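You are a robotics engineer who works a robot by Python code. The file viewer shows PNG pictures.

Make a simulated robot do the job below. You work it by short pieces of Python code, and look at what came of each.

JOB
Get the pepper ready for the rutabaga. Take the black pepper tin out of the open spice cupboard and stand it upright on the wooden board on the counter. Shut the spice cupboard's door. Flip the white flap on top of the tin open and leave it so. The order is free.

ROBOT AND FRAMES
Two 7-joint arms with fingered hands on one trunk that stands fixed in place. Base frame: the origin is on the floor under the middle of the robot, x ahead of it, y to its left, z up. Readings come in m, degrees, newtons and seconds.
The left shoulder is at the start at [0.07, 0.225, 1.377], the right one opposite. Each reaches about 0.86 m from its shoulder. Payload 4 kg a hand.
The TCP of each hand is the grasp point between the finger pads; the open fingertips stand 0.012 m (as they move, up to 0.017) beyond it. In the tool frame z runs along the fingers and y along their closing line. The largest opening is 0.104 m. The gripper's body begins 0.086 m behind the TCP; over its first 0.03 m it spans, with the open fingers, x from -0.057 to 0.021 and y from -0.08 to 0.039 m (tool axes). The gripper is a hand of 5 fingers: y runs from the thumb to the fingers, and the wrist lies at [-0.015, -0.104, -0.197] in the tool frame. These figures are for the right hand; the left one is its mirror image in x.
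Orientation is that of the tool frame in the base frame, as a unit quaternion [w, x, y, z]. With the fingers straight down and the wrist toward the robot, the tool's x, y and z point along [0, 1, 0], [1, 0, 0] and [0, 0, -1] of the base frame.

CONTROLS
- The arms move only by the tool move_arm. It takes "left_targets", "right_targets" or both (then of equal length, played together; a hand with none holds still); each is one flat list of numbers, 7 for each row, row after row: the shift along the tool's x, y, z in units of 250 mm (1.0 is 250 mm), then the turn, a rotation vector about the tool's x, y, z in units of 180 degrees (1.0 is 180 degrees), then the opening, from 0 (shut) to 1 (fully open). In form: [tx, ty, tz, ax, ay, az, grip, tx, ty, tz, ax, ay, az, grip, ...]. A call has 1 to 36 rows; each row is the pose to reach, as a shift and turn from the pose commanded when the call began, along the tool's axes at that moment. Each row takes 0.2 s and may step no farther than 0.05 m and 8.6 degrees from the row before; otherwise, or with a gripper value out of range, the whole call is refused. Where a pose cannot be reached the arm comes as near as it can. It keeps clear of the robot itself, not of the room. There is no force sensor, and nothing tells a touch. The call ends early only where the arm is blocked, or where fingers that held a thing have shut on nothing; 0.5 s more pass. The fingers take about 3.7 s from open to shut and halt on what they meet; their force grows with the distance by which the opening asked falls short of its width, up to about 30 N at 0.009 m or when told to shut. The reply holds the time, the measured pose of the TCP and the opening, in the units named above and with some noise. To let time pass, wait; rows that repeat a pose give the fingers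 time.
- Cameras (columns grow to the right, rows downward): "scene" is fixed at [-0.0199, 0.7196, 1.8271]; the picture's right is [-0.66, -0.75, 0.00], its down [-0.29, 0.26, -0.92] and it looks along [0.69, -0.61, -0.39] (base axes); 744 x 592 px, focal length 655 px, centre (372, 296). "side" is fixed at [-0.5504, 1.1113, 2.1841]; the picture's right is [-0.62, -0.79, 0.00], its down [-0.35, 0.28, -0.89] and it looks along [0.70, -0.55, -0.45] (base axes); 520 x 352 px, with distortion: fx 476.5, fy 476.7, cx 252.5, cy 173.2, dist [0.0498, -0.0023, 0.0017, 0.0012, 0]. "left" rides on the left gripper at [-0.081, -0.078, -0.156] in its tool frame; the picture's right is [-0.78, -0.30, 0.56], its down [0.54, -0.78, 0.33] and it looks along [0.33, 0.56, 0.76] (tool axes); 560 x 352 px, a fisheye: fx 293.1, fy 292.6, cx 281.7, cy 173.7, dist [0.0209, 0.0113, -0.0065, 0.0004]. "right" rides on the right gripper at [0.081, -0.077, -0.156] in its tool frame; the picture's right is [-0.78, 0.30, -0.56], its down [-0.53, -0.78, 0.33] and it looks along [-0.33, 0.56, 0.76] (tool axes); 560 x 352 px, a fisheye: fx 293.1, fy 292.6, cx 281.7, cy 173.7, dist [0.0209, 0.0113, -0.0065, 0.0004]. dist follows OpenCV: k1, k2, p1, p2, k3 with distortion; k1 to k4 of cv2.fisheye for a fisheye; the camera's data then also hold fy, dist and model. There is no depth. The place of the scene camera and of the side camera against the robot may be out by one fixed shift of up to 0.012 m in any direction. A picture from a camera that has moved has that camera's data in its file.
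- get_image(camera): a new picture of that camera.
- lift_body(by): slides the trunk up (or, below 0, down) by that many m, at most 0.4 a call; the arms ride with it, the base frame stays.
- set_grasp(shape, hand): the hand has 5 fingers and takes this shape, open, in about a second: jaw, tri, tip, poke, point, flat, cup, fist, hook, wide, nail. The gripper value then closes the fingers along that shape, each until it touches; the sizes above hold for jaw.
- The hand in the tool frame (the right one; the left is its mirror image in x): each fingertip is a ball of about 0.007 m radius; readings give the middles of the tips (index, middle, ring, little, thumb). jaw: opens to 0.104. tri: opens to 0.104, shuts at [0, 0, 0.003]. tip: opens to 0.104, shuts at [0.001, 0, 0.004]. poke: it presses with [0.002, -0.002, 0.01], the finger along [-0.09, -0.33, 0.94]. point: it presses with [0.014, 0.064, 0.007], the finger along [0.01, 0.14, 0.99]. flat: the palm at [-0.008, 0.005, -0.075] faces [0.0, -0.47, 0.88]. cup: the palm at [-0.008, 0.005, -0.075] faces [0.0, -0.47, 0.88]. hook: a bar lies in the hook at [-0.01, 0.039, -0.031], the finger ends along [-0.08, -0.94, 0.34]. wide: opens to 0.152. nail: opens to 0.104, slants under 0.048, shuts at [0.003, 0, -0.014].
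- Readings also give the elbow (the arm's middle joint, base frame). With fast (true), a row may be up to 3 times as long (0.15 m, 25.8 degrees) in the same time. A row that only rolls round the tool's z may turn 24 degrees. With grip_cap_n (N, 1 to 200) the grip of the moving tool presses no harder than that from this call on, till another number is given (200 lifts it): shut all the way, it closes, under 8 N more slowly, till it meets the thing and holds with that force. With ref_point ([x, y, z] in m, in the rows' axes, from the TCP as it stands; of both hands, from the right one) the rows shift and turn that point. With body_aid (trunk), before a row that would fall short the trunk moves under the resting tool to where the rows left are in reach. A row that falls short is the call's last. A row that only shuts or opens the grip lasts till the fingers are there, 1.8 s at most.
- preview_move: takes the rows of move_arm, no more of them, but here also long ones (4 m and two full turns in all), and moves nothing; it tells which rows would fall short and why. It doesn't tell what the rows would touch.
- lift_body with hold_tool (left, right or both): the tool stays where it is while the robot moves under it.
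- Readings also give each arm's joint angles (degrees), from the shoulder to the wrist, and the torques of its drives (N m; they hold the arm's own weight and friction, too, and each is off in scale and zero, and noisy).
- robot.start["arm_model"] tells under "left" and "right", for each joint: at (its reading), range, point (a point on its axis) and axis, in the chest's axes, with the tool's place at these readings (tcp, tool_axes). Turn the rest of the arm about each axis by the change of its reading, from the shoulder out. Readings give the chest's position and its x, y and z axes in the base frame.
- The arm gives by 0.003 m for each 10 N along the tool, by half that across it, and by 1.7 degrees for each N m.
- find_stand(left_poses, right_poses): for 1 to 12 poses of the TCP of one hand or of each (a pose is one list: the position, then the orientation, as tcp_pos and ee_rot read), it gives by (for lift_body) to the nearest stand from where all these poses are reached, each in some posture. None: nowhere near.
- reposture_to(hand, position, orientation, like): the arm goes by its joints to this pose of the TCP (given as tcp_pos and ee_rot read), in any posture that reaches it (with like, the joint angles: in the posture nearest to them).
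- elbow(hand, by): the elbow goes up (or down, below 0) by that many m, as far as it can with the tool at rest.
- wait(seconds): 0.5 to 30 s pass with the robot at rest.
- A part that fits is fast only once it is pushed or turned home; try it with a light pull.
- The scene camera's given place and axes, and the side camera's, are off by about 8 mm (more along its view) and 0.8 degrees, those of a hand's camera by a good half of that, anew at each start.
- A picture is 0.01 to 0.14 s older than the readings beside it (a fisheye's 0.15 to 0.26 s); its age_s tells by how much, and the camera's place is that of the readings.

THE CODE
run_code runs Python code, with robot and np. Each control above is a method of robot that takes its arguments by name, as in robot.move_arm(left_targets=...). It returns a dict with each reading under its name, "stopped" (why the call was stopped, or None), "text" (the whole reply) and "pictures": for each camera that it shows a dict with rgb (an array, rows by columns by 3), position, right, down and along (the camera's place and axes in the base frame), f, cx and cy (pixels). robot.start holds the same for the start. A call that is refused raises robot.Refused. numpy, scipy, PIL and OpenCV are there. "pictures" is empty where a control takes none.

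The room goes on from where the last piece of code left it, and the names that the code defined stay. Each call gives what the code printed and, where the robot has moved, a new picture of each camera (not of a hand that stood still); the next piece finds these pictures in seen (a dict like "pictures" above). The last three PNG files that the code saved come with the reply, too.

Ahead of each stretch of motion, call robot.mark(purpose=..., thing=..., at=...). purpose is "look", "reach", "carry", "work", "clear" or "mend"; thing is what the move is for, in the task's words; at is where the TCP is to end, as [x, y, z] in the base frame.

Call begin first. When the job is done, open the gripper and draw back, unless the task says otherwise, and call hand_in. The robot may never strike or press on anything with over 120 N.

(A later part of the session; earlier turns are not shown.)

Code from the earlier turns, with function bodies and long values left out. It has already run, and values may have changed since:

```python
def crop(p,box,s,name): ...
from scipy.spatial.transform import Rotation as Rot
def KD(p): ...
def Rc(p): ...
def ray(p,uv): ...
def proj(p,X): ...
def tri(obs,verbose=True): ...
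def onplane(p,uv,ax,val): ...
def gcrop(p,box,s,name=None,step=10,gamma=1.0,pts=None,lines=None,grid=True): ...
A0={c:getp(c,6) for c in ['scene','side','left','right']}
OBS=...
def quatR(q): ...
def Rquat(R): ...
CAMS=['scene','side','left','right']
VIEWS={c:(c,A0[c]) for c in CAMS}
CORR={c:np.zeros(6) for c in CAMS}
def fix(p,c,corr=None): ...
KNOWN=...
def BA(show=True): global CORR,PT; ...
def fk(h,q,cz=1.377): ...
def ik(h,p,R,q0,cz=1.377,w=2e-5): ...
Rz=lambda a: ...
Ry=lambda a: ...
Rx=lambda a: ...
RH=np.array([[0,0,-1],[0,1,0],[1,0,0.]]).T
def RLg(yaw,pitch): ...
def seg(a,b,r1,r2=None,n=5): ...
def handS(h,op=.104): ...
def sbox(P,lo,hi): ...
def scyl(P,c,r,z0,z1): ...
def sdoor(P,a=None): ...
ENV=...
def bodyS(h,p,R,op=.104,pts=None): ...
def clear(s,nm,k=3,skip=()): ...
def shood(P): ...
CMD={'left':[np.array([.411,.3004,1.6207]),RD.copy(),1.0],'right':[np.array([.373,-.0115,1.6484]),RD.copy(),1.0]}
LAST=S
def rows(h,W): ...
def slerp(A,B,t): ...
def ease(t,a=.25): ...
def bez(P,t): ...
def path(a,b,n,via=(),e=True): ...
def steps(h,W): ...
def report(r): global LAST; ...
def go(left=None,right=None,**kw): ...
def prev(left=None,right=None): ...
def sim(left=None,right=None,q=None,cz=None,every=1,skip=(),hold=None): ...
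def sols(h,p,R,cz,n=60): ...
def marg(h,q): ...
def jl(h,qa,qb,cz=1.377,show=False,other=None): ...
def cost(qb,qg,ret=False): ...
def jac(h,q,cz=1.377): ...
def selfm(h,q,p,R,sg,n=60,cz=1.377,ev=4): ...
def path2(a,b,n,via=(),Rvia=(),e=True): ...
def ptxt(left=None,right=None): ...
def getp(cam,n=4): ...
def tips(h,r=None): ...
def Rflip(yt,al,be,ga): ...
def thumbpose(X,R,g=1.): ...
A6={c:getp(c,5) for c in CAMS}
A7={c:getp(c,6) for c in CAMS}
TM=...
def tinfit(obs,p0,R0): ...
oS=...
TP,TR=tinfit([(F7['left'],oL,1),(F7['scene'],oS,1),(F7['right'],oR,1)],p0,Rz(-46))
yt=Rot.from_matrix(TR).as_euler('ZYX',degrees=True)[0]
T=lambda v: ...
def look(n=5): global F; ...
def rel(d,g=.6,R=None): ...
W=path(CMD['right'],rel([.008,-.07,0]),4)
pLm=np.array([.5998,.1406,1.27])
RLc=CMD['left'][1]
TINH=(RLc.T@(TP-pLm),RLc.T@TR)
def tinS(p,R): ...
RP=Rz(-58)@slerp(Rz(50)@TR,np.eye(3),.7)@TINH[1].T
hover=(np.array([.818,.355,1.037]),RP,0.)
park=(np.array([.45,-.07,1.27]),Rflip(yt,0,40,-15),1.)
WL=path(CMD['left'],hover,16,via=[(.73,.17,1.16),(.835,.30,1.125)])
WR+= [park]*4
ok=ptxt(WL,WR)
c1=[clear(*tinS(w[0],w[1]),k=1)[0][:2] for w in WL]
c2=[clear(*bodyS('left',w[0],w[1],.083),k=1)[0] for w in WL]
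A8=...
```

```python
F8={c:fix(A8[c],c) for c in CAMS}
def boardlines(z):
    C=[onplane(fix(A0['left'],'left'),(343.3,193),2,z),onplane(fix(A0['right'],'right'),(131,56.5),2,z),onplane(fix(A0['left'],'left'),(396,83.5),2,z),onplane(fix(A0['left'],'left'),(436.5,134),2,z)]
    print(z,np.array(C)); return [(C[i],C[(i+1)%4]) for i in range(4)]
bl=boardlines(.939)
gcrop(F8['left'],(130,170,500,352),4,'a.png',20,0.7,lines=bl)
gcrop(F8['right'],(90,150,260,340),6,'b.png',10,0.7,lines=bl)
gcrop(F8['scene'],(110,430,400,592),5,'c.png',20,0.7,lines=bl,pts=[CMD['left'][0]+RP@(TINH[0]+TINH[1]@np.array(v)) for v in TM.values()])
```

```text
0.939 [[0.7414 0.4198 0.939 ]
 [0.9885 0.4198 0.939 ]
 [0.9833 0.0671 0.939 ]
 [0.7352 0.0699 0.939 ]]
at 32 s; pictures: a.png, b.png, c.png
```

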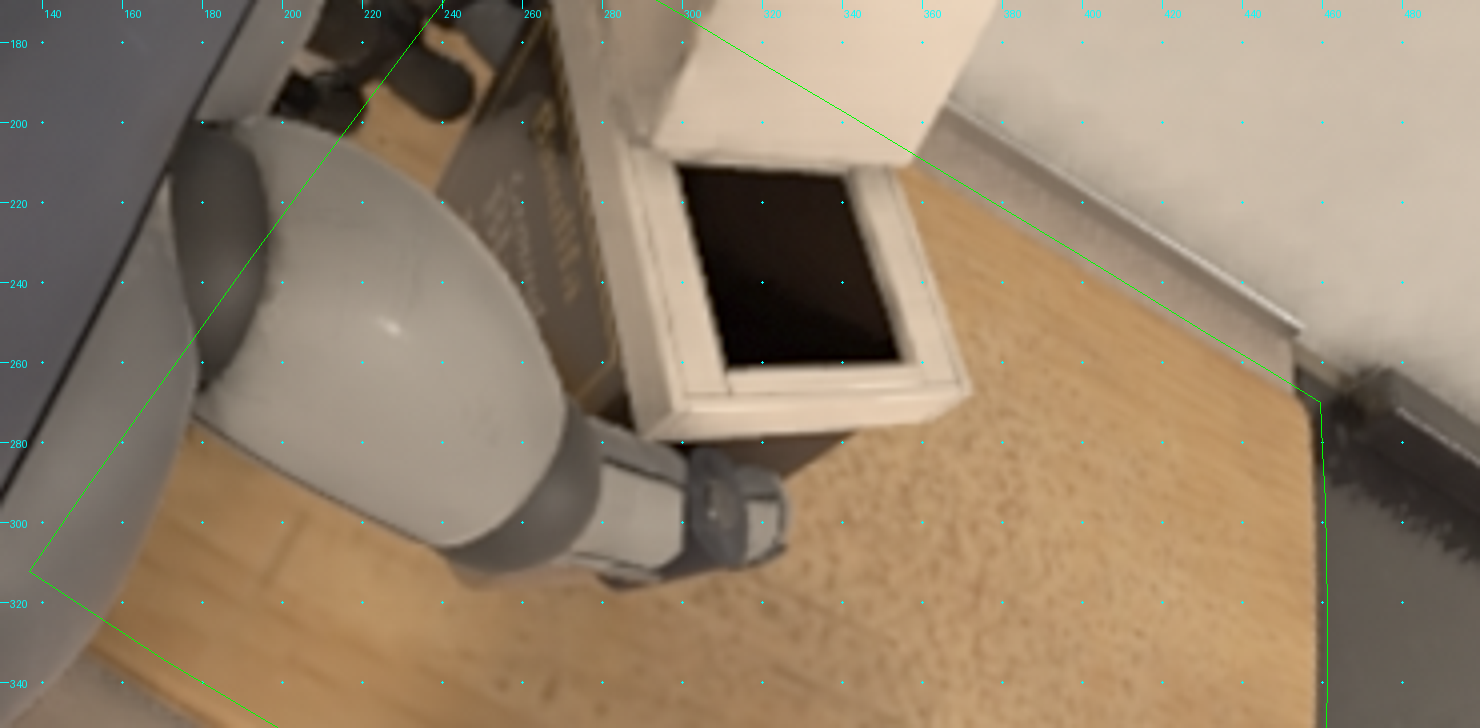

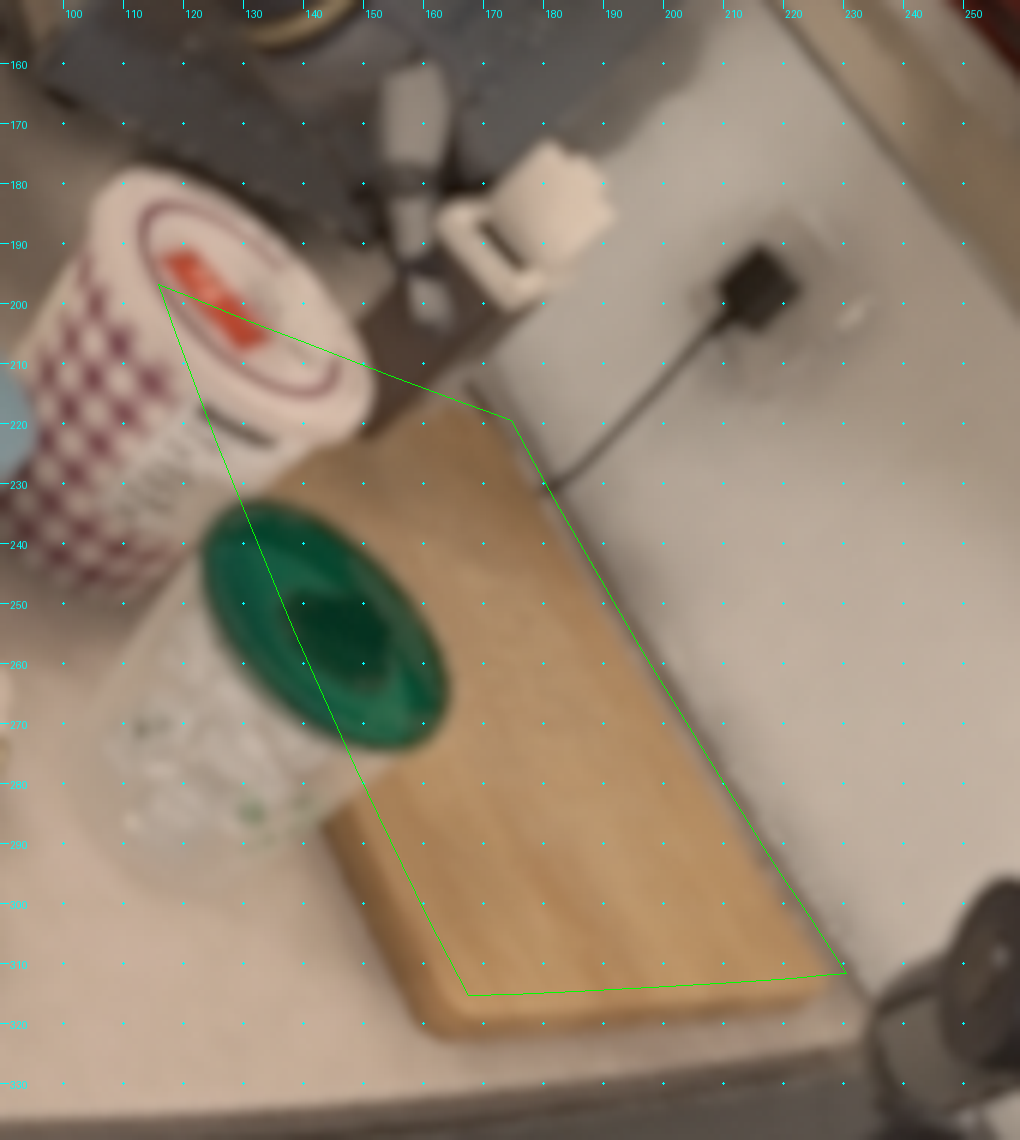

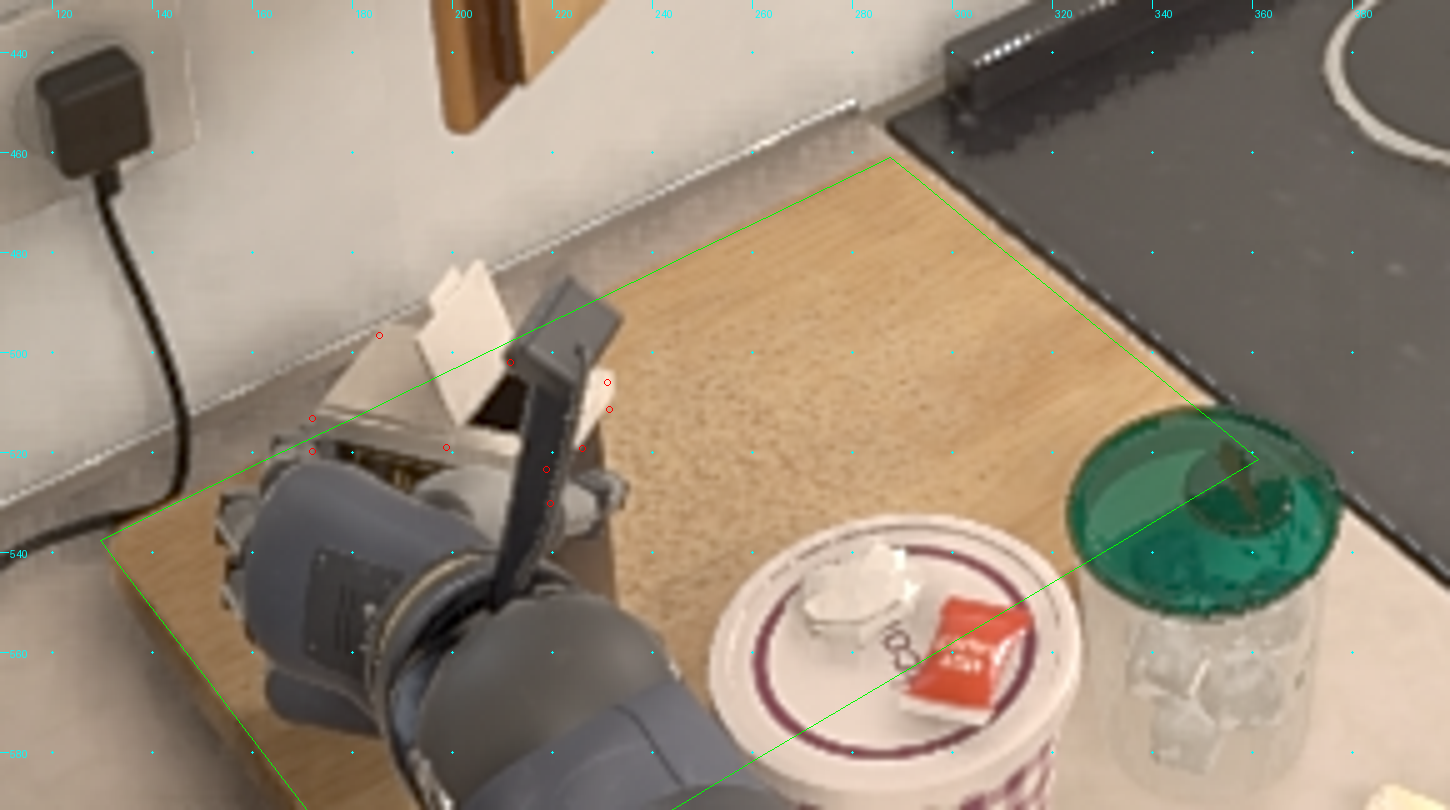

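```python
VIEWS.update(R8=('right',A8['right']),L8=('left',A8['left']),R7=('right',A7['right']),L7=('left',A7['left']),L6=('left',A6['left']))
for k,v in {'boardFR':(163.5,319),'boardBR':(228.5,314.5),'green':(143.7,253.5),'tub':(129,199.5)}.items(): OBS[k]['R8']=v
OBS['boardBR']['L8']=(457.3,270.5)
for k,v in {'burnBL':(273,156.3),'boardFR':(185.5,139.5),'boardBR':(224,85.5),'boardBL':(139,27.5),'boardFL':(87.5,71),'butter':(140,185.3),'frameBRo':(271.3,65.8),'green':(150.3,126.5)}.items(): OBS[k]['R7']=v
OBS['burnBL'].update(L7=(393.5,309),L6=(356.3,325)); OBS['frameBRo']['L6']=(377.8,255.5); OBS['frameBRi']['L6']=(375.5,235.5)
OBS['plug']={'scene':(129.7,463),'L8':(327,66),'R8':(211,201.5),'side':(161.7,232)}
OBS['splash']={'scene':(281,450),'L8':(455,251),'side':(226.5,231)}
pl=np.array([.8177,.3547,1.0372])
KNOWN+=[('scene',pl+RP@(TINH[0]+TINH[1]@np.array(TM[k])),uv,1.2) for k,uv in {'topFL':(172.7,511),'topBL':(186.5,494)}.items()]
KNOWN+=[('scene',T(TM[k]),oS[k],1.2) for k in ('topFL','topBR')]
BA(False)
for c in CAMS: print(c,CORR[c][:3],np.degrees(CORR[c][3:]))
for k in ['topBR','labBL','labBR','tinBR','frameBRi','frameBRo','stileF','boardFL','boardBL','boardFR','boardBR','tub','green','counterFR','burnBL','doorBi','doorHi']: print(k,PT[k],[np.round(proj(fix(VIEWS[v][1],VIEWS[v][0]),PT[k])[0]-uv,1).tolist() for v,uv in OBS[k].items()])
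```

```text
scene [-0.0039 -0.0009 -0.0022] [ 0.0394  0.3297 -0.1851]
side [-0.015  -0.0003 -0.0001] [-0.08   -0.2649  0.4804]
left [-0.0009 -0.0001  0.0017] [-0.3062 -0.447   0.3113]
right [ 0.0008 -0.0017  0.0062] [ 0.3306 -0.1584  0.1417]
topBR [0.8391 0.1415 1.4497] [[-0.4, -0.2], [0.2, 0.2], [0.2, 0.2], [-0.7, 1.5], [-0.8, 0.4], [0.5, -0.5]]
labBL [0.7951 0.214  1.359 ] [[0.5, 0.0], [-0.2, 0.6], [0.3, -0.4]]
labBR [0.7948 0.1556 1.3589] [[0.3, -0.1], [-0.8, 1.3], [0.4, -0.4], [0.3, -0.1]]
tinBR [0.8015 0.1481 1.3458] [[-0.3, 0.1], [0.4, -0.1], [-0.1, 0.1]]
frameBRi [0.732  0.045  1.3433] [[0.4, -0.3], [-0.1, -0.0], [0.1, 0.2], [-0.3, -0.2], [-1.3, 0.6], [1.3, -0.9]]
frameBRo [0.732  0.0213 1.3189] [[-0.0, -0.5], [-0.0, -0.4], [0.1, 0.0], [-0.6, 0.3], [-1.2, 0.5], [-0.7, 0.6], [1.5, -0.7]]
stileF [0.7333 0.2427 1.3439] [[-0.3, 0.5], [-0.6, -0.7]]
boardFL [0.7413 0.4253 0.9328] [[-0.6, -0.6], [-0.6, 0.2], [-0.1, 0.5], [0.4, 0.6]]
boardBL [0.9902 0.4233 0.9328] [[-0.5, -0.2], [0.7, 0.1], [-0.1, -0.1], [0.0, 1.1]]
boardFR [0.7384 0.0708 0.9284] [[-0.0, -0.2], [-0.1, 0.0], [0.5, -0.3], [-0.3, 0.7]]
boardBR [0.9879 0.0679 0.9335] [[0.5, 0.1], [1.2, 1.1], [-0.1, -0.1], [0.6, 0.5], [0.7, -0.9], [-0.4, -1.0], [-0.7, 1.6]]
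tub [0.665  0.2871 1.0314] [[-0.2, -0.1], [-0.0, 0.9], [0.5, 0.0], [-0.2, 0.3], [0.6, -0.1]]
green [0.6611 0.1609 1.0156] [[0.1, 0.3], [-0.1, 0.1], [0.1, 0.5], [-0.2, 0.1], [1.9, 0.7], [0.2, -1.6], [-0.1, 0.6]]
counterFR [0.4239 0.0529 0.9146] [[0.0, 0.1], [0.6, 0.3], [0.1, -0.8]]
burnBL [ 0.8763 -0.195   0.9166] [[-0.5, 0.6], [-0.0, 0.1], [0.0, 0.4], [-0.3, 0.1], [-0.7, 0.7], [1.3, -0.9], [1.5, 0.4]]
doorBi [0.6048 0.4218 1.3469] [[-0.1, 0.2], [-0.1, -0.1], [1.1, 0.2], [0.1, -0.9]]
doorHi [0.7036 0.2527 1.3444] [[0.5, 0.3], [-0.2, 0.1], [-0.3, -0.6]]
at 32 s; pictures: none, as the robot has not moved
```

```python
def fz(r,r0,h='left'):
    J=jac(h,np.array(r[h+'_joint angles']))[:3]; d=np.array(r[h+'_joint torques'])-np.array(r0[h+'_joint torques']); w=1/np.array([1,1,.6,.5,.15,.15,.1])
    return np.round(-np.linalg.lstsq(J.T*w[:,None],d*w,rcond=None)[0],1)
rH=LAST
robot.mark(purpose='carry',thing='black pepper tin',at=[.818,.355,1.001])
r=go([(np.array([.818,.355,z]),RP,0.) for z in (1.028,1.017,1.009,1.004,1.001)]); print(r['left_fingertips'],'force on hand',fz(r,rH))
A9={c:getp(c,4) for c in ('left','right','scene')}
gcrop(A9['left'],(130,110,430,352),4,'a.png',20,0.7)
gcrop(A9['right'],(110,150,230,260),8,'b.png',10,0.7)
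gcrop(A9['scene'],(110,470,310,592),6,'c.png',20,0.7)
```

```text
stopped None t 33.3 chest [0.0005, -0.0012, 1.227]
left [0.8174 0.3561 1.0037] err [-0.0006  0.0011  0.0027] [-0.24 -0.17  0.21] open 0.0818 
  q [70.1, 41.2, -75.9, 46.5, 94.5, -13.8, 53.1] tq [16.2, 4.13, 4.09, 1.36, -0.1, 0.44, -0.16] elbow [0.3159, 0.4268, 1.1423]
right [ 0.4486 -0.0699  1.2693] err [-0.0014  0.0001 -0.0007] [ 0.29 -0.19 -0.05] open 0.0968 
  q [96.0, 67.9, -73.4, 139.3, -129.8, 29.4, -134.9] tq [8.63, 0.0, 6.0, -2.01, -0.67, -0.57, 0.0] elbow [0.2099, -0.5257, 1.2469]
[[-0.0053, 0.0449, 0.0052], [0.0104, 0.0448, 0.0047], [0.0275, 0.0449, 0.0004], [0.0433, 0.0438, -0.0131], [0.0003, -0.0484, 0.0027]] force on hand [4.1 0.5 1.7]
at 35 s; pictures: scene, left, side, a.png, b.png, c.png
```

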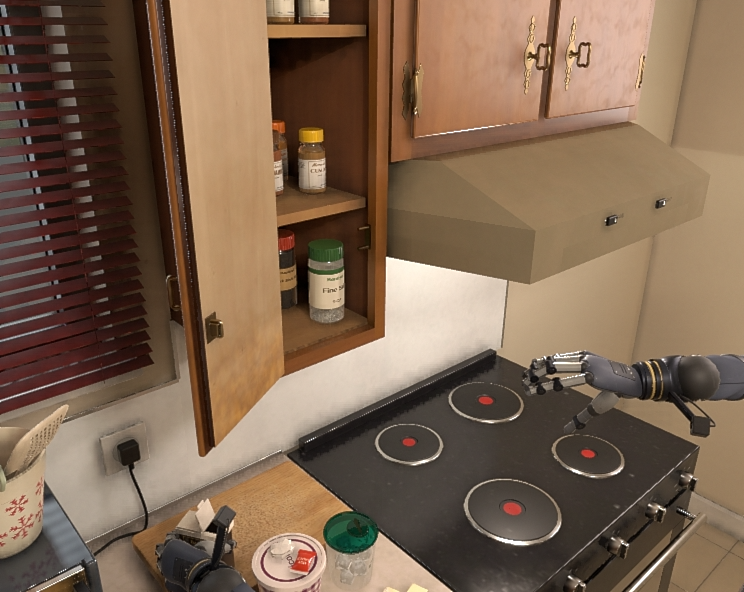

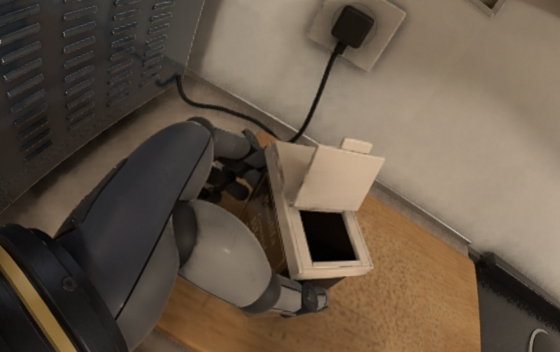

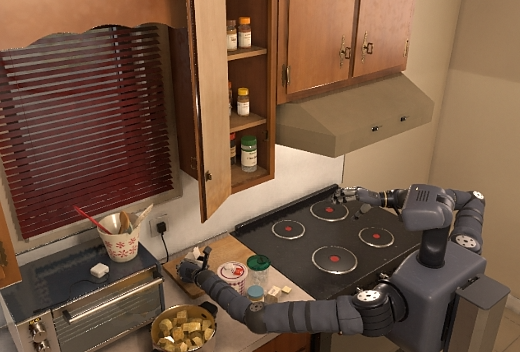

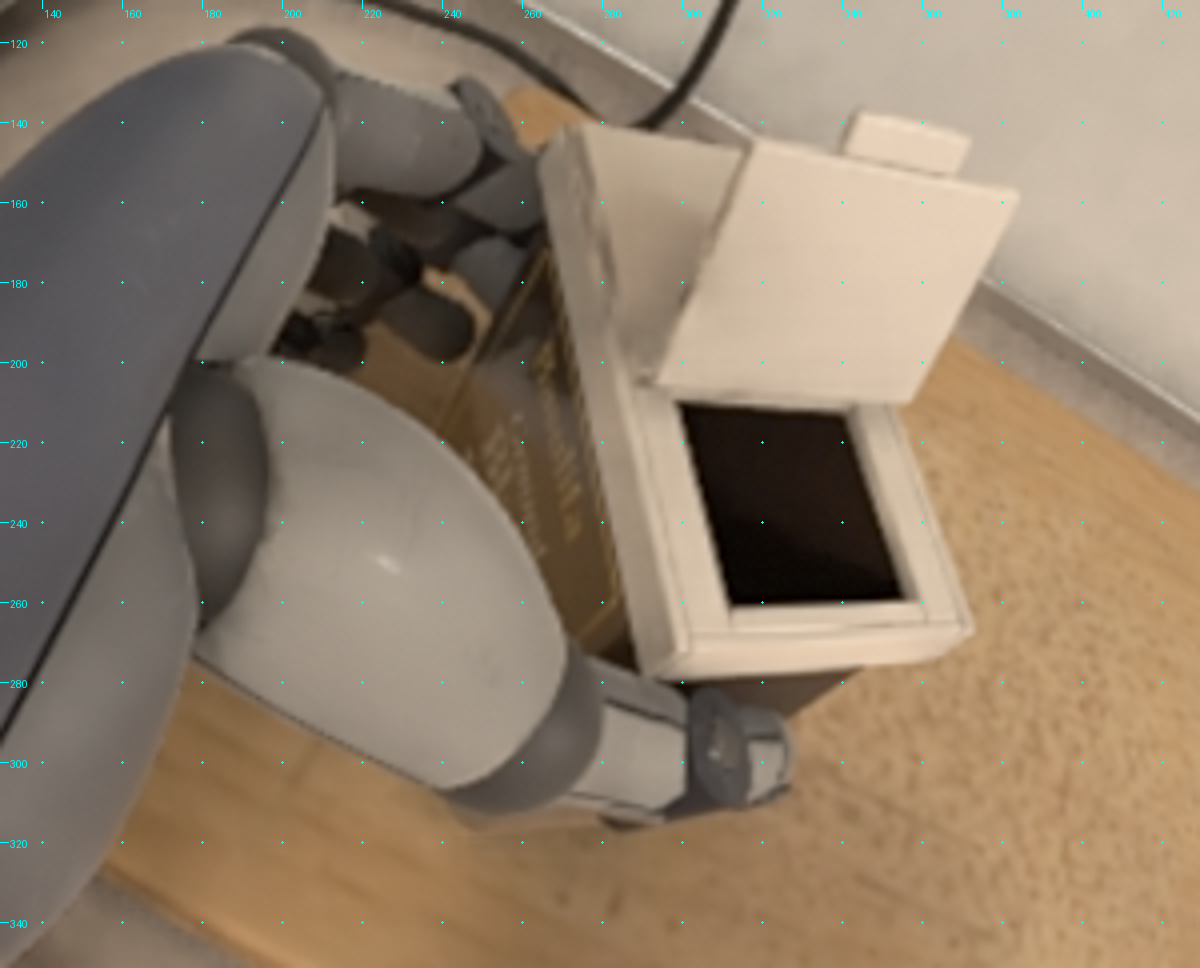

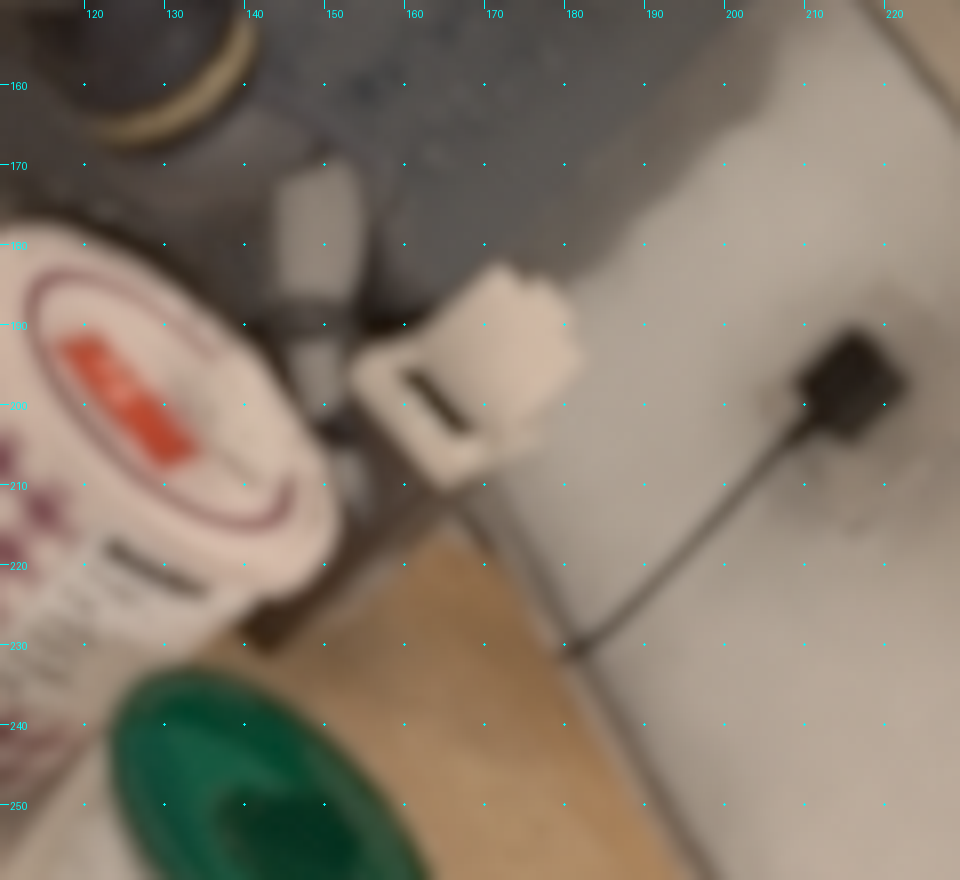

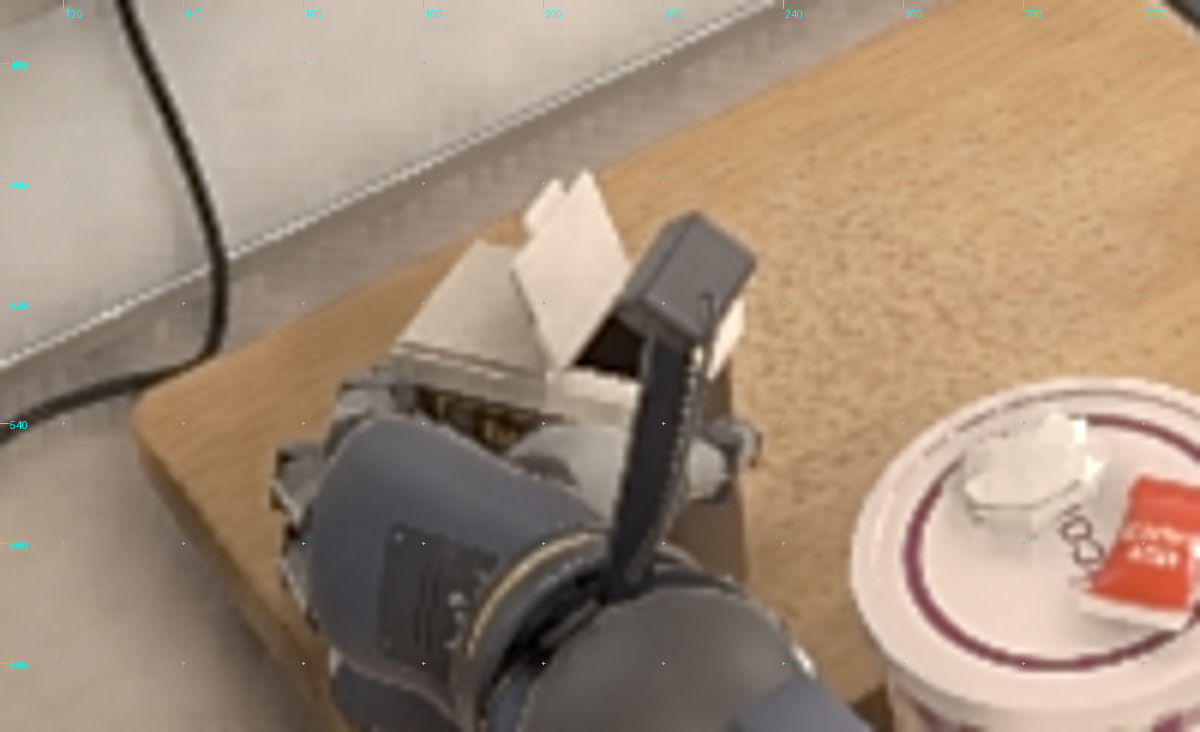

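```python
robot.mark(purpose='carry',thing='black pepper tin',at=[.818,.355,1.001])
r=go([(np.array([.818,.355,.9985]),RP,0.)]); print(r['left_fingertips'],'force on hand',fz(r,rH))
```

```text
stopped None t 35.4 chest [-0.0001, 0.0003, 1.227]
left [0.8172 0.3562 1.0032] err [-0.0008  0.0012  0.0047] [-0.07 -0.31  0.04] open 0.0817 
  q [70.1, 41.1, -75.9, 46.4, 94.3, -13.8, 53.0] tq [14.22, 4.03, 3.48, 1.19, -0.18, -0.07, -0.22] elbow [0.3186, 0.4263, 1.1431]
right [ 0.4482 -0.0701  1.2695] err [-0.0018 -0.0001 -0.0005] [ 0.4  -0.16  0.12] open 0.0968 
  q [96.0, 67.9, -73.4, 139.3, -129.8, 29.4, -134.9] tq [8.55, -0.4, 5.78, -2.72, -0.56, -0.57, 0.0] elbow [0.2099, -0.5257, 1.2469]
[[-0.0053, 0.0449, 0.0052], [0.0104, 0.0448, 0.0047], [0.0275, 0.0449, 0.0004], [0.0433, 0.0438, -0.0131], [-0.0008, -0.0478, 0.0027]] force on hand [5.5 0.6 3.5]
at 35 s; pictures: scene, side
```

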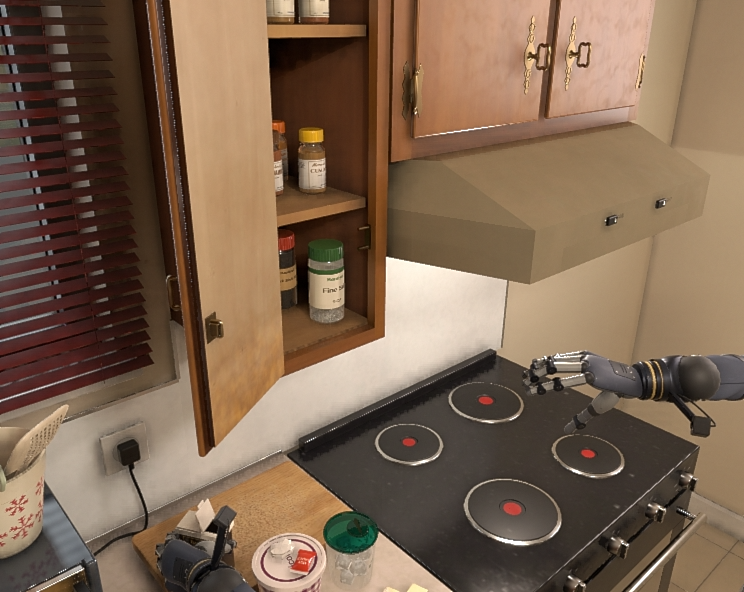

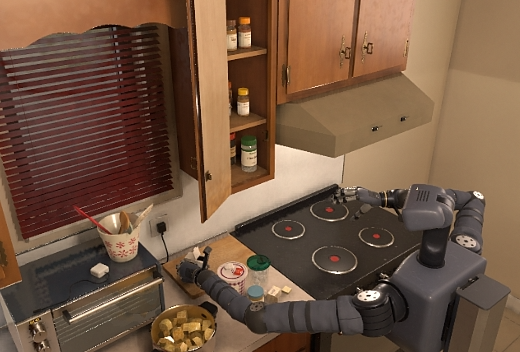

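```python
robot.mark(purpose='clear',thing='black pepper tin',at=[.78,.40,1.04])
pp=np.array([.818,.355,1.002])
r=go([(pp,RP,.8),(pp,RP,1.)],grip_cap_n=200); print(r['left_fingertips'])
HINGE=np.array([.724,.252,0]); DOOR=149.7
def sdoor(P,a=None):
    Q=(P-HINGE)@Rz(-(DOOR if a is None else a))
    return np.minimum.reduce([sbox(Q,[-.0025,-.217,1.334],[.018,0,2.2]),sbox(Q,[-.04,-.205,1.465],[0,-.165,1.595]),sbox(Q,[.018,-.2,1.48],[.04,-.17,1.52])])
ENV['door']=sdoor
TPb=np.array(LAST['left_tcp_pos'])+RP@TINH[0]; TRb=RP@TINH[1]
ENV['tin']=lambda P:np.minimum(sbox((P-TPb)@TRb,[-.021,-.040,-.106],[.021,.042,0]),sbox((P-TPb)@TRb,[-.021,-.01,0],[.021,.008,.044]))
IDX=np.array([-.0058,.0578,.0029])
def doorpose(a,r=.18,off=0.,z=1.40):
    s=np.clip(1-a/149.7,0,1)
    R=Rz(-55+48*s**1.3)@Ry(18-6*s)@Rx(15+60*s)@RH
    X=HINGE+Rz(-a)@np.array([-.0025-.007-off,-r,z]); return (X-R@IDX,R,1.)
d0=doorpose(149.7,off=.024)
back=(pp-RP[:,2]*.05,RP,1.)
Wd=path2(CMD['left'],d0,16,via=[pp-RP[:,2]*.11,(.60,.41,1.14),d0[0]+[-.005,.012,-.14]],Rvia=[RP,RP,d0[1]])
print(steps('left',Wd)); 
for w in Wd: print(np.round(w[0],3),clear(*bodyS('left',w[0],w[1]),k=2))
Ws=[doorpose(149.7-(149.7-8)*ease(i/22,.15)) for i in range(1,23)]
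a=DOOR
for w in Ws:
    s,nm=bodyS('left',w[0],w[1])
    while (sdoor(s[:,:3],a)-s[:,3]).min()<0: a-=.2
    d=sdoor(s[:,:3],a)-s[:,3]; i=d.argmin(); oth=min((d[j],nm[j]) for j in range(len(nm)) if nm[j] not in('index','middle','ring','little'))
    print(round(a,1),nm[i],i,np.round(oth[0],3),oth[1],clear(s,nm,k=1,skip=('door',)))
print(ptxt(Wd[1::2]+Ws+[doorpose(-1)]))
q=sim(Wd+Ws,every=4,skip=('door',))
```

```text
stopped None t 37.1 chest [-0.0004, 0.0004, 1.2273]
left [0.8191 0.356  1.0023] err [0.0011 0.001  0.0003] [-0.03  0.02  0.03] open 0.0983 
  q [70.3, 41.3, -76.5, 46.7, 93.6, -14.0, 54.2] tq [18.31, 4.14, 5.56, 1.21, 0.07, 0.97, -0.17] elbow [0.3181, 0.4266, 1.1438]
right [ 0.4506 -0.0711  1.2707] err [ 0.0006 -0.0011  0.0007] [ 0.29 -0.19 -0.05] open 0.0968 
  q [96.1, 67.9, -73.4, 139.3, -129.8, 29.4, -134.9] tq [8.45, -0.27, 5.99, -2.61, -0.63, -0.6, 0.04] elbow [0.2099, -0.5257, 1.2469]
[[-0.0055, 0.0569, 0.003], [0.0112, 0.0585, 0.0048], [0.0275, 0.0594, 0.0001], [0.0426, 0.0576, -0.0186], [0.0004, -0.0596, 0.0022]]
(np.float64(0.03982730311760576), np.float64(3.0597354397330876))
[0.815 0.358 1.004] [(0.0012, 'tin', 'index'), (0.0216, 'pothandle', 'wrist')]
[0.807 0.366 1.012] [(0.0056, 'tin', 'index'), (0.0252, 'pothandle', 'wrist')]
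[0.791 0.378 1.024] [(0.013, 'tin', 'index'), (0.0299, 'pothandle', 'wrist')]
[0.766 0.39  1.043] [(0.0189, 'tub', 'thumb'), (0.0359, 'tin', 'index')]
[0.735 0.4   1.067] [(0.0167, 'tub', 'thumb'), (0.0443, 'pot', 'palm')]
[0.706 0.406 1.093] [(0.0376, 'tub', 'thumb'), (0.0543, 'pot', 'little')]
[0.679 0.409 1.121] [(0.0554, 'thandle', 'little'), (0.0632, 'door', 'cam')]
[0.655 0.411 1.151] [(0.0583, 'thandle', 'little'), (0.0709, 'toaster', 'ring')]
[0.637 0.411 1.183] [(0.0643, 'thandle', 'little'), (0.0804, 'toaster', 'ring')]
[0.623 0.41  1.218] [(0.0688, 'door', 'index'), (0.0779, 'thandle', 'little')]
[0.615 0.409 1.255] [(0.0378, 'door', 'index'), (0.1012, 'thandle', 'little')]
[0.611 0.407 1.294] [(0.0084, 'door', 'index'), (0.1066, 'crock', 'little')]
[0.611 0.404 1.331] [(0.0052, 'door', 'index'), (0.1078, 'crock', 'little')]
[0.612 0.402 1.358] [(0.0035, 'door', 'index'), (0.1083, 'crock', 'little')]
[0.612 0.401 1.376] [(0.0024, 'door', 'index'), (0.1087, 'crock', 'little')]
[0.612 0.401 1.381] [(0.0021, 'door', 'index'), (0.1089, 'crock', 'little')]
143.3 index 8 0.029 palm [(0.1354, 'crock', 'little')]
140.9 index 8 0.031 palm [(0.1452, 'crock', 'little')]
136.1 index 6 0.033 palm [(0.1619, 'crock', 'little')]
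129.7 index 6 0.036 palm [(0.1683, 'stileL', 'index')]
123.1 index 6 0.038 palm [(0.1706, 'stileL', 'index')]
116.5 index 2 0.039 palm [(0.1729, 'stileL', 'middle')]
109.3 index 0 0.041 palm [(0.1739, 'stileL', 'middle')]
101.7 index 0 0.043 thumb [(0.1747, 'stileL', 'middle')]
94.1 index 0 0.039 thumb [(0.1752, 'stileL', 'ring')]
86.5 index 0 0.037 thumb [(0.1741, 'stileL', 'ring')]
78.9 index 0 0.036 thumb [(0.1721, 'stileL', 'ring')]
71.3 index 0 0.036 thumb [(0.1677, 'stileL', 'ring')]
63.7 index 0 0.037 thumb [(0.1623, 'cfloor', 'ring')]
55.9 index 0 0.036 thumb [(0.1524, 'cfloor', 'ring')]
48.3 index 0 0.036 thumb [(0.1401, 'cfloor', 'ring')]
40.7 index 0 0.037 thumb [(0.1257, 'cfloor', 'ring')]
33.3 index 0 0.039 thumb [(0.1096, 'cfloor', 'ring')]
25.7 index 0 0.042 thumb [(0.0925, 'cfloor', 'ring')]
18.1 index 0 0.045 thumb [(0.0752, 'cfloor', 'ring')]
12.3 index 0 0.047 thumb [(0.0586, 'stileR', 'index')]
8.9 middle 12 0.049 thumb [(0.0483, 'stileR', 'index')]
7.7 middle 12 0.049 thumb [(0.045, 'stileR', 'index')]
every row is in reach
0 self 0.34 upperarm upperarm 
  left [0.815 0.358 1.004] q[ 70  42 -76  48  94 -14  54] e0.000 el[0.31 0.43 1.14] [(0.0012, 'tin', 'index'), (0.0216, 'pothandle', 'wrist')]
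4 self 0.34 upperarm upperarm 
  left [0.735 0.4   1.067] q[ 73  63 -78  74  78 -17  76] e0.000 el[0.23 0.51 1.18] [(0.0167, 'tub', 'thumb'), (0.0443, 'pot', 'palm')]
8 self 0.34 upperarm upperarm 
  left [0.637 0.411 1.183] q[ 77  82 -73  96  89 -19  69] e0.000 el[0.13 0.55 1.22] [(0.0643, 'thandle', 'little'), (0.0804, 'toaster', 'ring')]
12 self 0.34 upperarm upperarm 
  left [0.611 0.404 1.331] q[ 87  82 -63  94 105 -31  55] e0.000 el[0.13 0.55 1.23] [(0.1078, 'crock', 'little'), (0.1638, 'thandle', 'little')]
16 self 0.34 upperarm upperarm 
  left [0.589 0.387 1.381] q[ 92  82 -61  96 100 -37  62] e0.000 el[0.13 0.55 1.24] [(0.1354, 'crock', 'little'), (0.1637, 'stileL', 'index')]
20 self 0.326 thumb index 
  left [0.535 0.338 1.372] q[ 91  91 -62 116  78 -27  83] e0.000 el[0.08 0.56 1.24] [(0.1706, 'stileL', 'index'), (0.1754, 'cfloor', 'middle')]
24 self 0.237 thumb index 
  left [0.507 0.251 1.363] q[ 91  87 -63 135  31 -39 120] e0.000 el[0.11 0.55 1.24] [(0.1752, 'stileL', 'ring'), (0.1769, 'cfloor', 'ring')]
28 self 0.151 thumb index 
  left [0.528 0.16  1.355] q[ 90  63 -68 139   8 -67 120] e0.000 el[0.23 0.51 1.23] [(0.1623, 'cfloor', 'ring'), (0.163, 'stileL', 'ring')]
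32 self 0.071 cam index 
  left [0.595 0.091 1.349] q[ 91  42 -77 125  -9 -78 112] e0.000 el[0.33 0.43 1.24] [(0.1096, 'cfloor', 'ring'), (0.1136, 'hood', 'index')]
36 self -0.003 cam index 
  left [0.669 0.066 1.345] q[ 93  32 -83 107 -17 -75 108] e0.000 el[0.36 0.38 1.24] [(0.0483, 'stileR', 'index'), (0.0556, 'cfloor', 'ring')]
37 self -0.003 cam index 
  left [0.673 0.065 1.345] q[ 93  31 -83 106 -17 -75 107] e0.000 el[0.36 0.38 1.24] [(0.045, 'stileR', 'index'), (0.0535, 'cfloor', 'ring')]
at 37 s; pictures: scene, left, side
```

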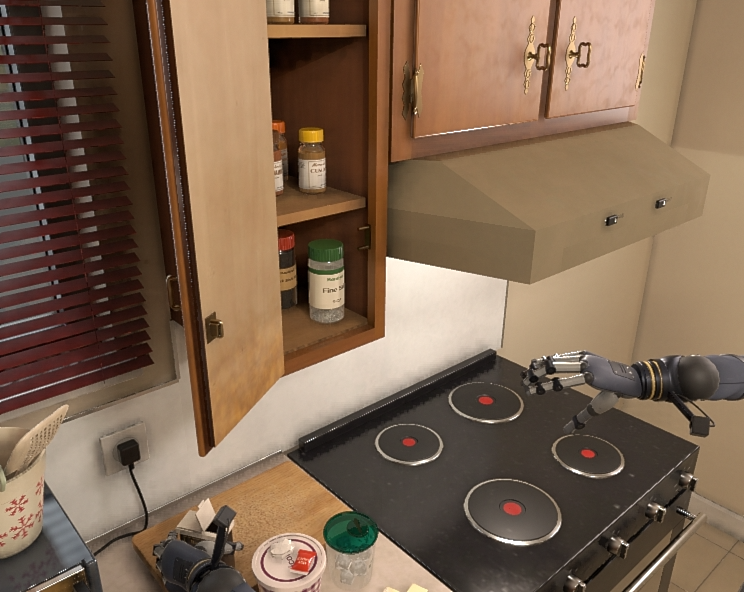

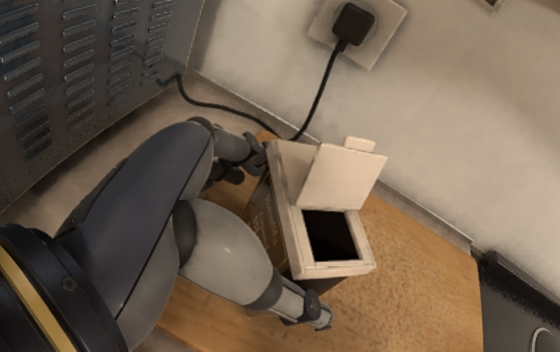

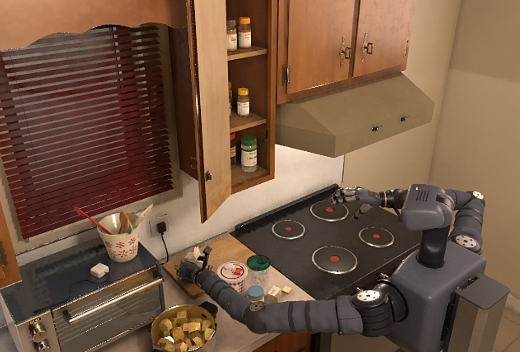

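```python
def doorpose(a,r=.18,off=0.,z=1.40):
    s=np.clip(1-a/149.7,0,1)
    R=Rz(-60+40*np.sin(s*np.pi/2))@Ry(18-10*s)@Rx(5+72*s**1.2)@RH
    X=HINGE+Rz(-a)@np.array([-.0025-.007-off,-r+.008*s,z]); return (X-R@IDX,R,1.)
d0=doorpose(149.7,off=.031)
Wd=path2(CMD['left'],d0,16,via=[pp-RP[:,2]*.08+RP[:,1]*.003,(.68,.41,1.13),d0[0]+[-.012,.012,-.16]],Rvia=[RP,RP,d0[1]])
print(steps('left',Wd)); 
for w in Wd: print(np.round(w[0],3),clear(*bodyS('left',w[0],w[1]),k=2))
Ws=[doorpose(149.7-(149.7-8)*ease(i/22,.15)) for i in range(1,23)]
a=DOOR
for w in Ws[1::2]+[doorpose(0)]:
    s,nm=bodyS('left',w[0],w[1])
    while (sdoor(s[:,:3],a)-s[:,3]).min()<0 or ((s[0,:3]-HINGE)@Rz(-a))[0]>0: a-=.2
    d=sdoor(s[:,:3],a)-s[:,3]; i=d.argmin(); oth=min((d[j],nm[j]) for j in range(len(nm)) if nm[j] not in('index','middle','ring','little'))
    print(round(a,1),nm[i],i,np.round(oth[0],3),oth[1],clear(s,nm,k=1,skip=('door',)))
print(ptxt(Wd[1::2]+Ws+[doorpose(-1)]))
q=sim(Wd+Ws+[doorpose(0)],every=4,skip=('door',))
```

```text
(np.float64(0.04423655765435707), np.float64(2.5802241884749897))
[0.816 0.357 1.004] [(0.001, 'tin', 'index'), (0.0215, 'pothandle', 'wrist')]
[0.81  0.364 1.009] [(0.0041, 'tin', 'index'), (0.024, 'pothandle', 'wrist')]
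[0.799 0.373 1.02 ] [(0.0089, 'tin', 'index'), (0.0288, 'pothandle', 'wrist')]
[0.782 0.383 1.036] [(0.0208, 'tin', 'index'), (0.0264, 'tub', 'thumb')]
[0.76  0.393 1.058] [(0.0181, 'tub', 'thumb'), (0.0451, 'tin', 'index')]
[0.737 0.399 1.083] [(0.0292, 'tub', 'thumb'), (0.0553, 'toaster', 'little')]
[0.713 0.404 1.111] [(0.0494, 'door', 'cam'), (0.0545, 'tub', 'thumb')]
[0.689 0.408 1.142] [(0.0411, 'door', 'cam'), (0.0559, 'thandle', 'little')]
[0.668 0.41  1.175] [(0.0514, 'door', 'cam'), (0.0541, 'thandle', 'little')]
[0.648 0.411 1.211] [(0.0661, 'thandle', 'little'), (0.0729, 'door', 'cam')]
[0.632 0.411 1.25 ] [(0.0461, 'door', 'index'), (0.088, 'crock', 'middle')]
[0.621 0.41  1.293] [(0.02, 'door', 'index'), (0.096, 'crock', 'middle')]
[0.616 0.408 1.334] [(0.0152, 'door', 'index'), (0.1007, 'crock', 'middle')]
[0.615 0.406 1.365] [(0.0133, 'door', 'index'), (0.1025, 'crock', 'middle')]
[0.615 0.405 1.384] [(0.0127, 'door', 'index'), (0.1029, 'crock', 'middle')]
[0.616 0.405 1.391] [(0.0126, 'door', 'index'), (0.1032, 'crock', 'middle')]
141.5 index 8 0.03 palm [(0.1484, 'crock', 'middle')]
129.9 index 6 0.034 palm [(0.1674, 'stileL', 'index')]
116.3 index 6 0.036 palm [(0.1712, 'stileL', 'index')]
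101.7 index 0 0.038 palm [(0.1742, 'stileL', 'middle')]
86.5 index 0 0.042 thumb [(0.1746, 'stileL', 'middle')]
71.3 index 0 0.035 thumb [(0.1673, 'stileL', 'ring')]
56.1 index 0 0.033 thumb [(0.1496, 'cfloor', 'ring')]
40.9 index 0 0.032 thumb [(0.1214, 'cfloor', 'ring')]
25.7 index 0 0.038 thumb [(0.087, 'cfloor', 'ring')]
11.5 middle 12 0.049 thumb [(0.0572, 'cfloor', 'ring')]
6.5 middle 12 0.051 thumb [(0.0489, 'cfloor', 'ring')]
-3.5 ring 24 0.057 thumb [(0.0323, 'stileR', 'index')]
every row is in reach
0 self 0.34 upperarm upperarm 
  left [0.816 0.357 1.004] q[ 70  42 -76  47  94 -14  54] e0.000 el[0.32 0.43 1.14] [(0.001, 'tin', 'index'), (0.0215, 'pothandle', 'wrist')]
4 self 0.34 upperarm upperarm 
  left [0.76  0.393 1.058] q[ 74  57 -79  67  84 -17  69] e0.000 el[0.26 0.49 1.18] [(0.0181, 'tub', 'thumb'), (0.0451, 'tin', 'index')]
8 self 0.34 upperarm upperarm 
  left [0.668 0.41  1.175] q[ 78  76 -73  88  96 -24  63] e0.000 el[0.17 0.54 1.21] [(0.0541, 'thandle', 'little'), (0.0667, 'toaster', 'ring')]
12 self 0.34 upperarm upperarm 
  left [0.616 0.408 1.334] q[ 89  79 -63  88 109 -41  57] e0.000 el[0.15 0.55 1.24] [(0.1007, 'crock', 'middle'), (0.1567, 'toaster', 'little')]
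16 self 0.34 upperarm upperarm 
  left [0.586 0.387 1.39 ] q[ 97  79 -61  92 103 -47  66] e0.000 el[0.15 0.55 1.25] [(0.137, 'crock', 'middle'), (0.1636, 'stileL', 'index')]
20 self 0.316 thumb index 
  left [0.535 0.331 1.382] q[ 96  88 -62 117  74 -40  98] e0.000 el[0.1  0.55 1.24] [(0.1693, 'stileL', 'index'), (0.1749, 'cfloor', 'middle')]
24 self 0.22 thumb index 
  left [0.51  0.242 1.37 ] q[ 94  80 -62 137  34 -58 128] e0.000 el[0.15 0.55 1.24] [(0.1746, 'stileL', 'middle'), (0.1776, 'cfloor', 'ring')]
28 self 0.139 thumb index 
  left [0.533 0.154 1.359] q[ 93  57 -70 138   7 -80 127] e0.000 el[0.26 0.49 1.24] [(0.1604, 'cfloor', 'ring'), (0.1617, 'stileL', 'ring')]
32 self 0.075 cam index 
  left [0.599 0.093 1.349] q[ 93  43 -81 124 -12 -77 120] e0.000 el[0.32 0.44 1.24] [(0.1047, 'cfloor', 'ring'), (0.1173, 'hood', 'index')]
36 self 0.03 cam index 
  left [0.672 0.075 1.344] q[ 93  38 -86 107 -23 -62 119] e0.000 el[0.34 0.41 1.24] [(0.0508, 'cfloor', 'ring'), (0.052, 'stileR', 'index')]
38 self 0.046 cam index 
  left [0.702 0.077 1.343] q[ 93  37 -88 100 -28 -55 121] e0.000 el[0.34 0.41 1.24] [(0.0323, 'stileR', 'index'), (0.0409, 'cfloor', 'ring')]
at 39 s; pictures: scene, side
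```

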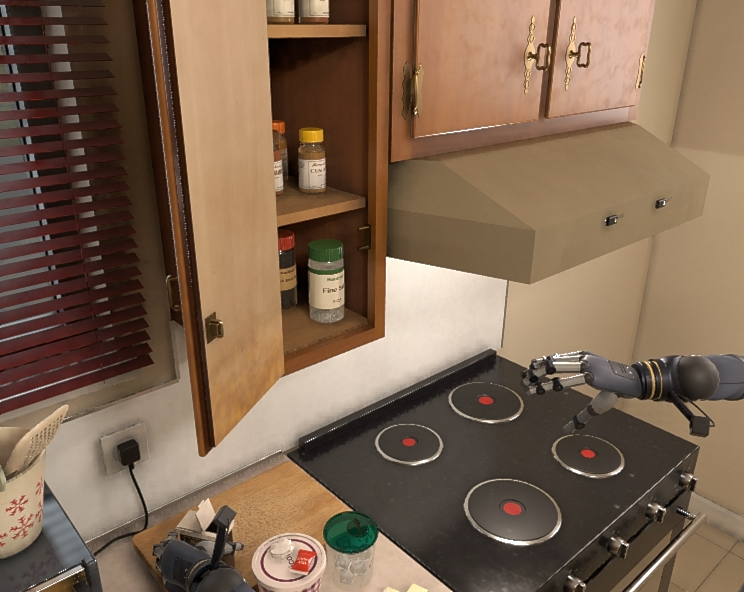

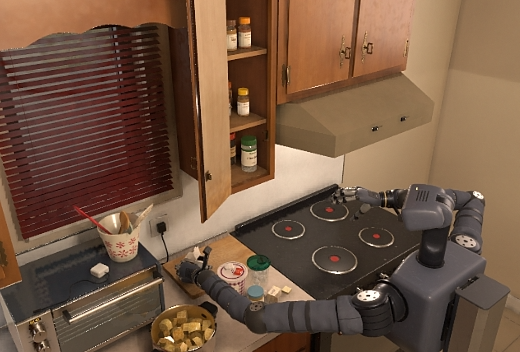

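```python
bk=(pp-RP[:,2]*.055+RP[:,1]*.002+[0,0,.008],RP,1.)
robot.mark(purpose='clear',thing='black pepper tin',at=bk[0].tolist())
r=go(path(CMD['left'],bk,4,via=[pp-RP[:,2]*.03+RP[:,1]*.001]))
Wd=path2(CMD['left'],d0,12,via=[(.72,.41,1.11),d0[0]+[-.006,.012,-.16]],Rvia=[RP,d0[1]])
c=[clear(*bodyS('left',w[0],w[1]),k=1)[0] for w in Wd]; ok=ptxt(Wd+Ws); print(c,steps('left',Wd),ok)
if r['stopped'] is None and min(c)[0]>.011 and ok.startswith('every') and steps('left',Wd)[0]<.05:
    robot.mark(purpose='reach',thing="spice cupboard's door",at=d0[0].tolist())
    r=go(Wd)
A10={c:fix(getp(c,4),c) for c in CAMS}
def doorlines(a):
    C=[HINGE+Rz(-a)@np.array(v) for v in [(-.0025,0,1.334),(-.0025,-.217,1.334),(-.0025,-.217,1.8),(-.0025,0,1.8)]]; return [(C[i],C[(i+1)%4]) for i in range(4)]
gcrop(A10['scene'],(60,300,360,592),4,'a.png',20,0.7,lines=doorlines(DOOR),pts=tips('left'))
gcrop(A10['side'],(130,160,290,330),7,'b.png',10,0.7,grid=False)
```

```text
stopped None t 40.9 chest [-0.0003, 0.0005, 1.2269]
left [0.7896 0.3937 1.0368] err [ 0.0009  0.0013 -0.001 ] [0.08 0.14 0.19] open 0.0983 
  q [73.3, 50.7, -79.1, 56.2, 93.9, -16.0, 57.4] tq [16.18, 3.51, 6.49, 0.68, 0.13, 0.9, -0.17] elbow [0.2856, 0.4697, 1.1647]
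right [ 0.4507 -0.0711  1.2706] err [ 0.0007 -0.0011  0.0006] [ 0.32 -0.09 -0.01] open 0.0968 
  q [96.1, 67.9, -73.4, 139.2, -129.7, 29.4, -135.0] tq [8.92, -0.55, 5.67, -2.05, -0.63, -0.53, 0.03] elbow [0.2099, -0.5257, 1.2469]
[(0.0261, 'tin', 'thumb'), (0.0283, 'tub', 'thumb'), (0.0295, 'tub', 'thumb'), (0.0483, 'door', 'cam'), (0.0342, 'door', 'cam'), (0.046, 'door', 'cam'), (0.0669, 'door', 'palm'), (0.0358, 'door', 'index'), (0.0184, 'door', 'index'), (0.0147, 'door', 'index'), (0.013, 'door', 'index'), (0.0126, 'door', 'index')] (np.float64(0.04900767617412059), np.float64(2.8974128537175448)) every row is in reach
stopped None t 43.7 chest [0.0014, 0.0011, 1.2285]
left [0.6148 0.4058 1.3889] err [-0.0009  0.0012 -0.0017] [ 0.14  0.12 -0.01] open 0.0983 
  q [97.8, 74.5, -62.7, 82.8, 106.5, -48.3, 59.1] tq [10.9, -0.6, 6.94, 0.58, 0.18, 0.96, -0.11] elbow [0.1706, 0.5376, 1.2487]
right [ 0.4508 -0.0711  1.2706] err [ 0.0008 -0.0011  0.0006] [ 0.29 -0.19 -0.05] open 0.0968 
  q [95.8, 68.0, -73.4, 139.4, -130.2, 29.4, -134.8] tq [9.0, -0.98, 5.47, -2.3, -0.61, -0.6, -0.01] elbow [0.2099, -0.5257, 1.2469]
at 45 s; pictures: scene, left, side, a.png, b.png
```

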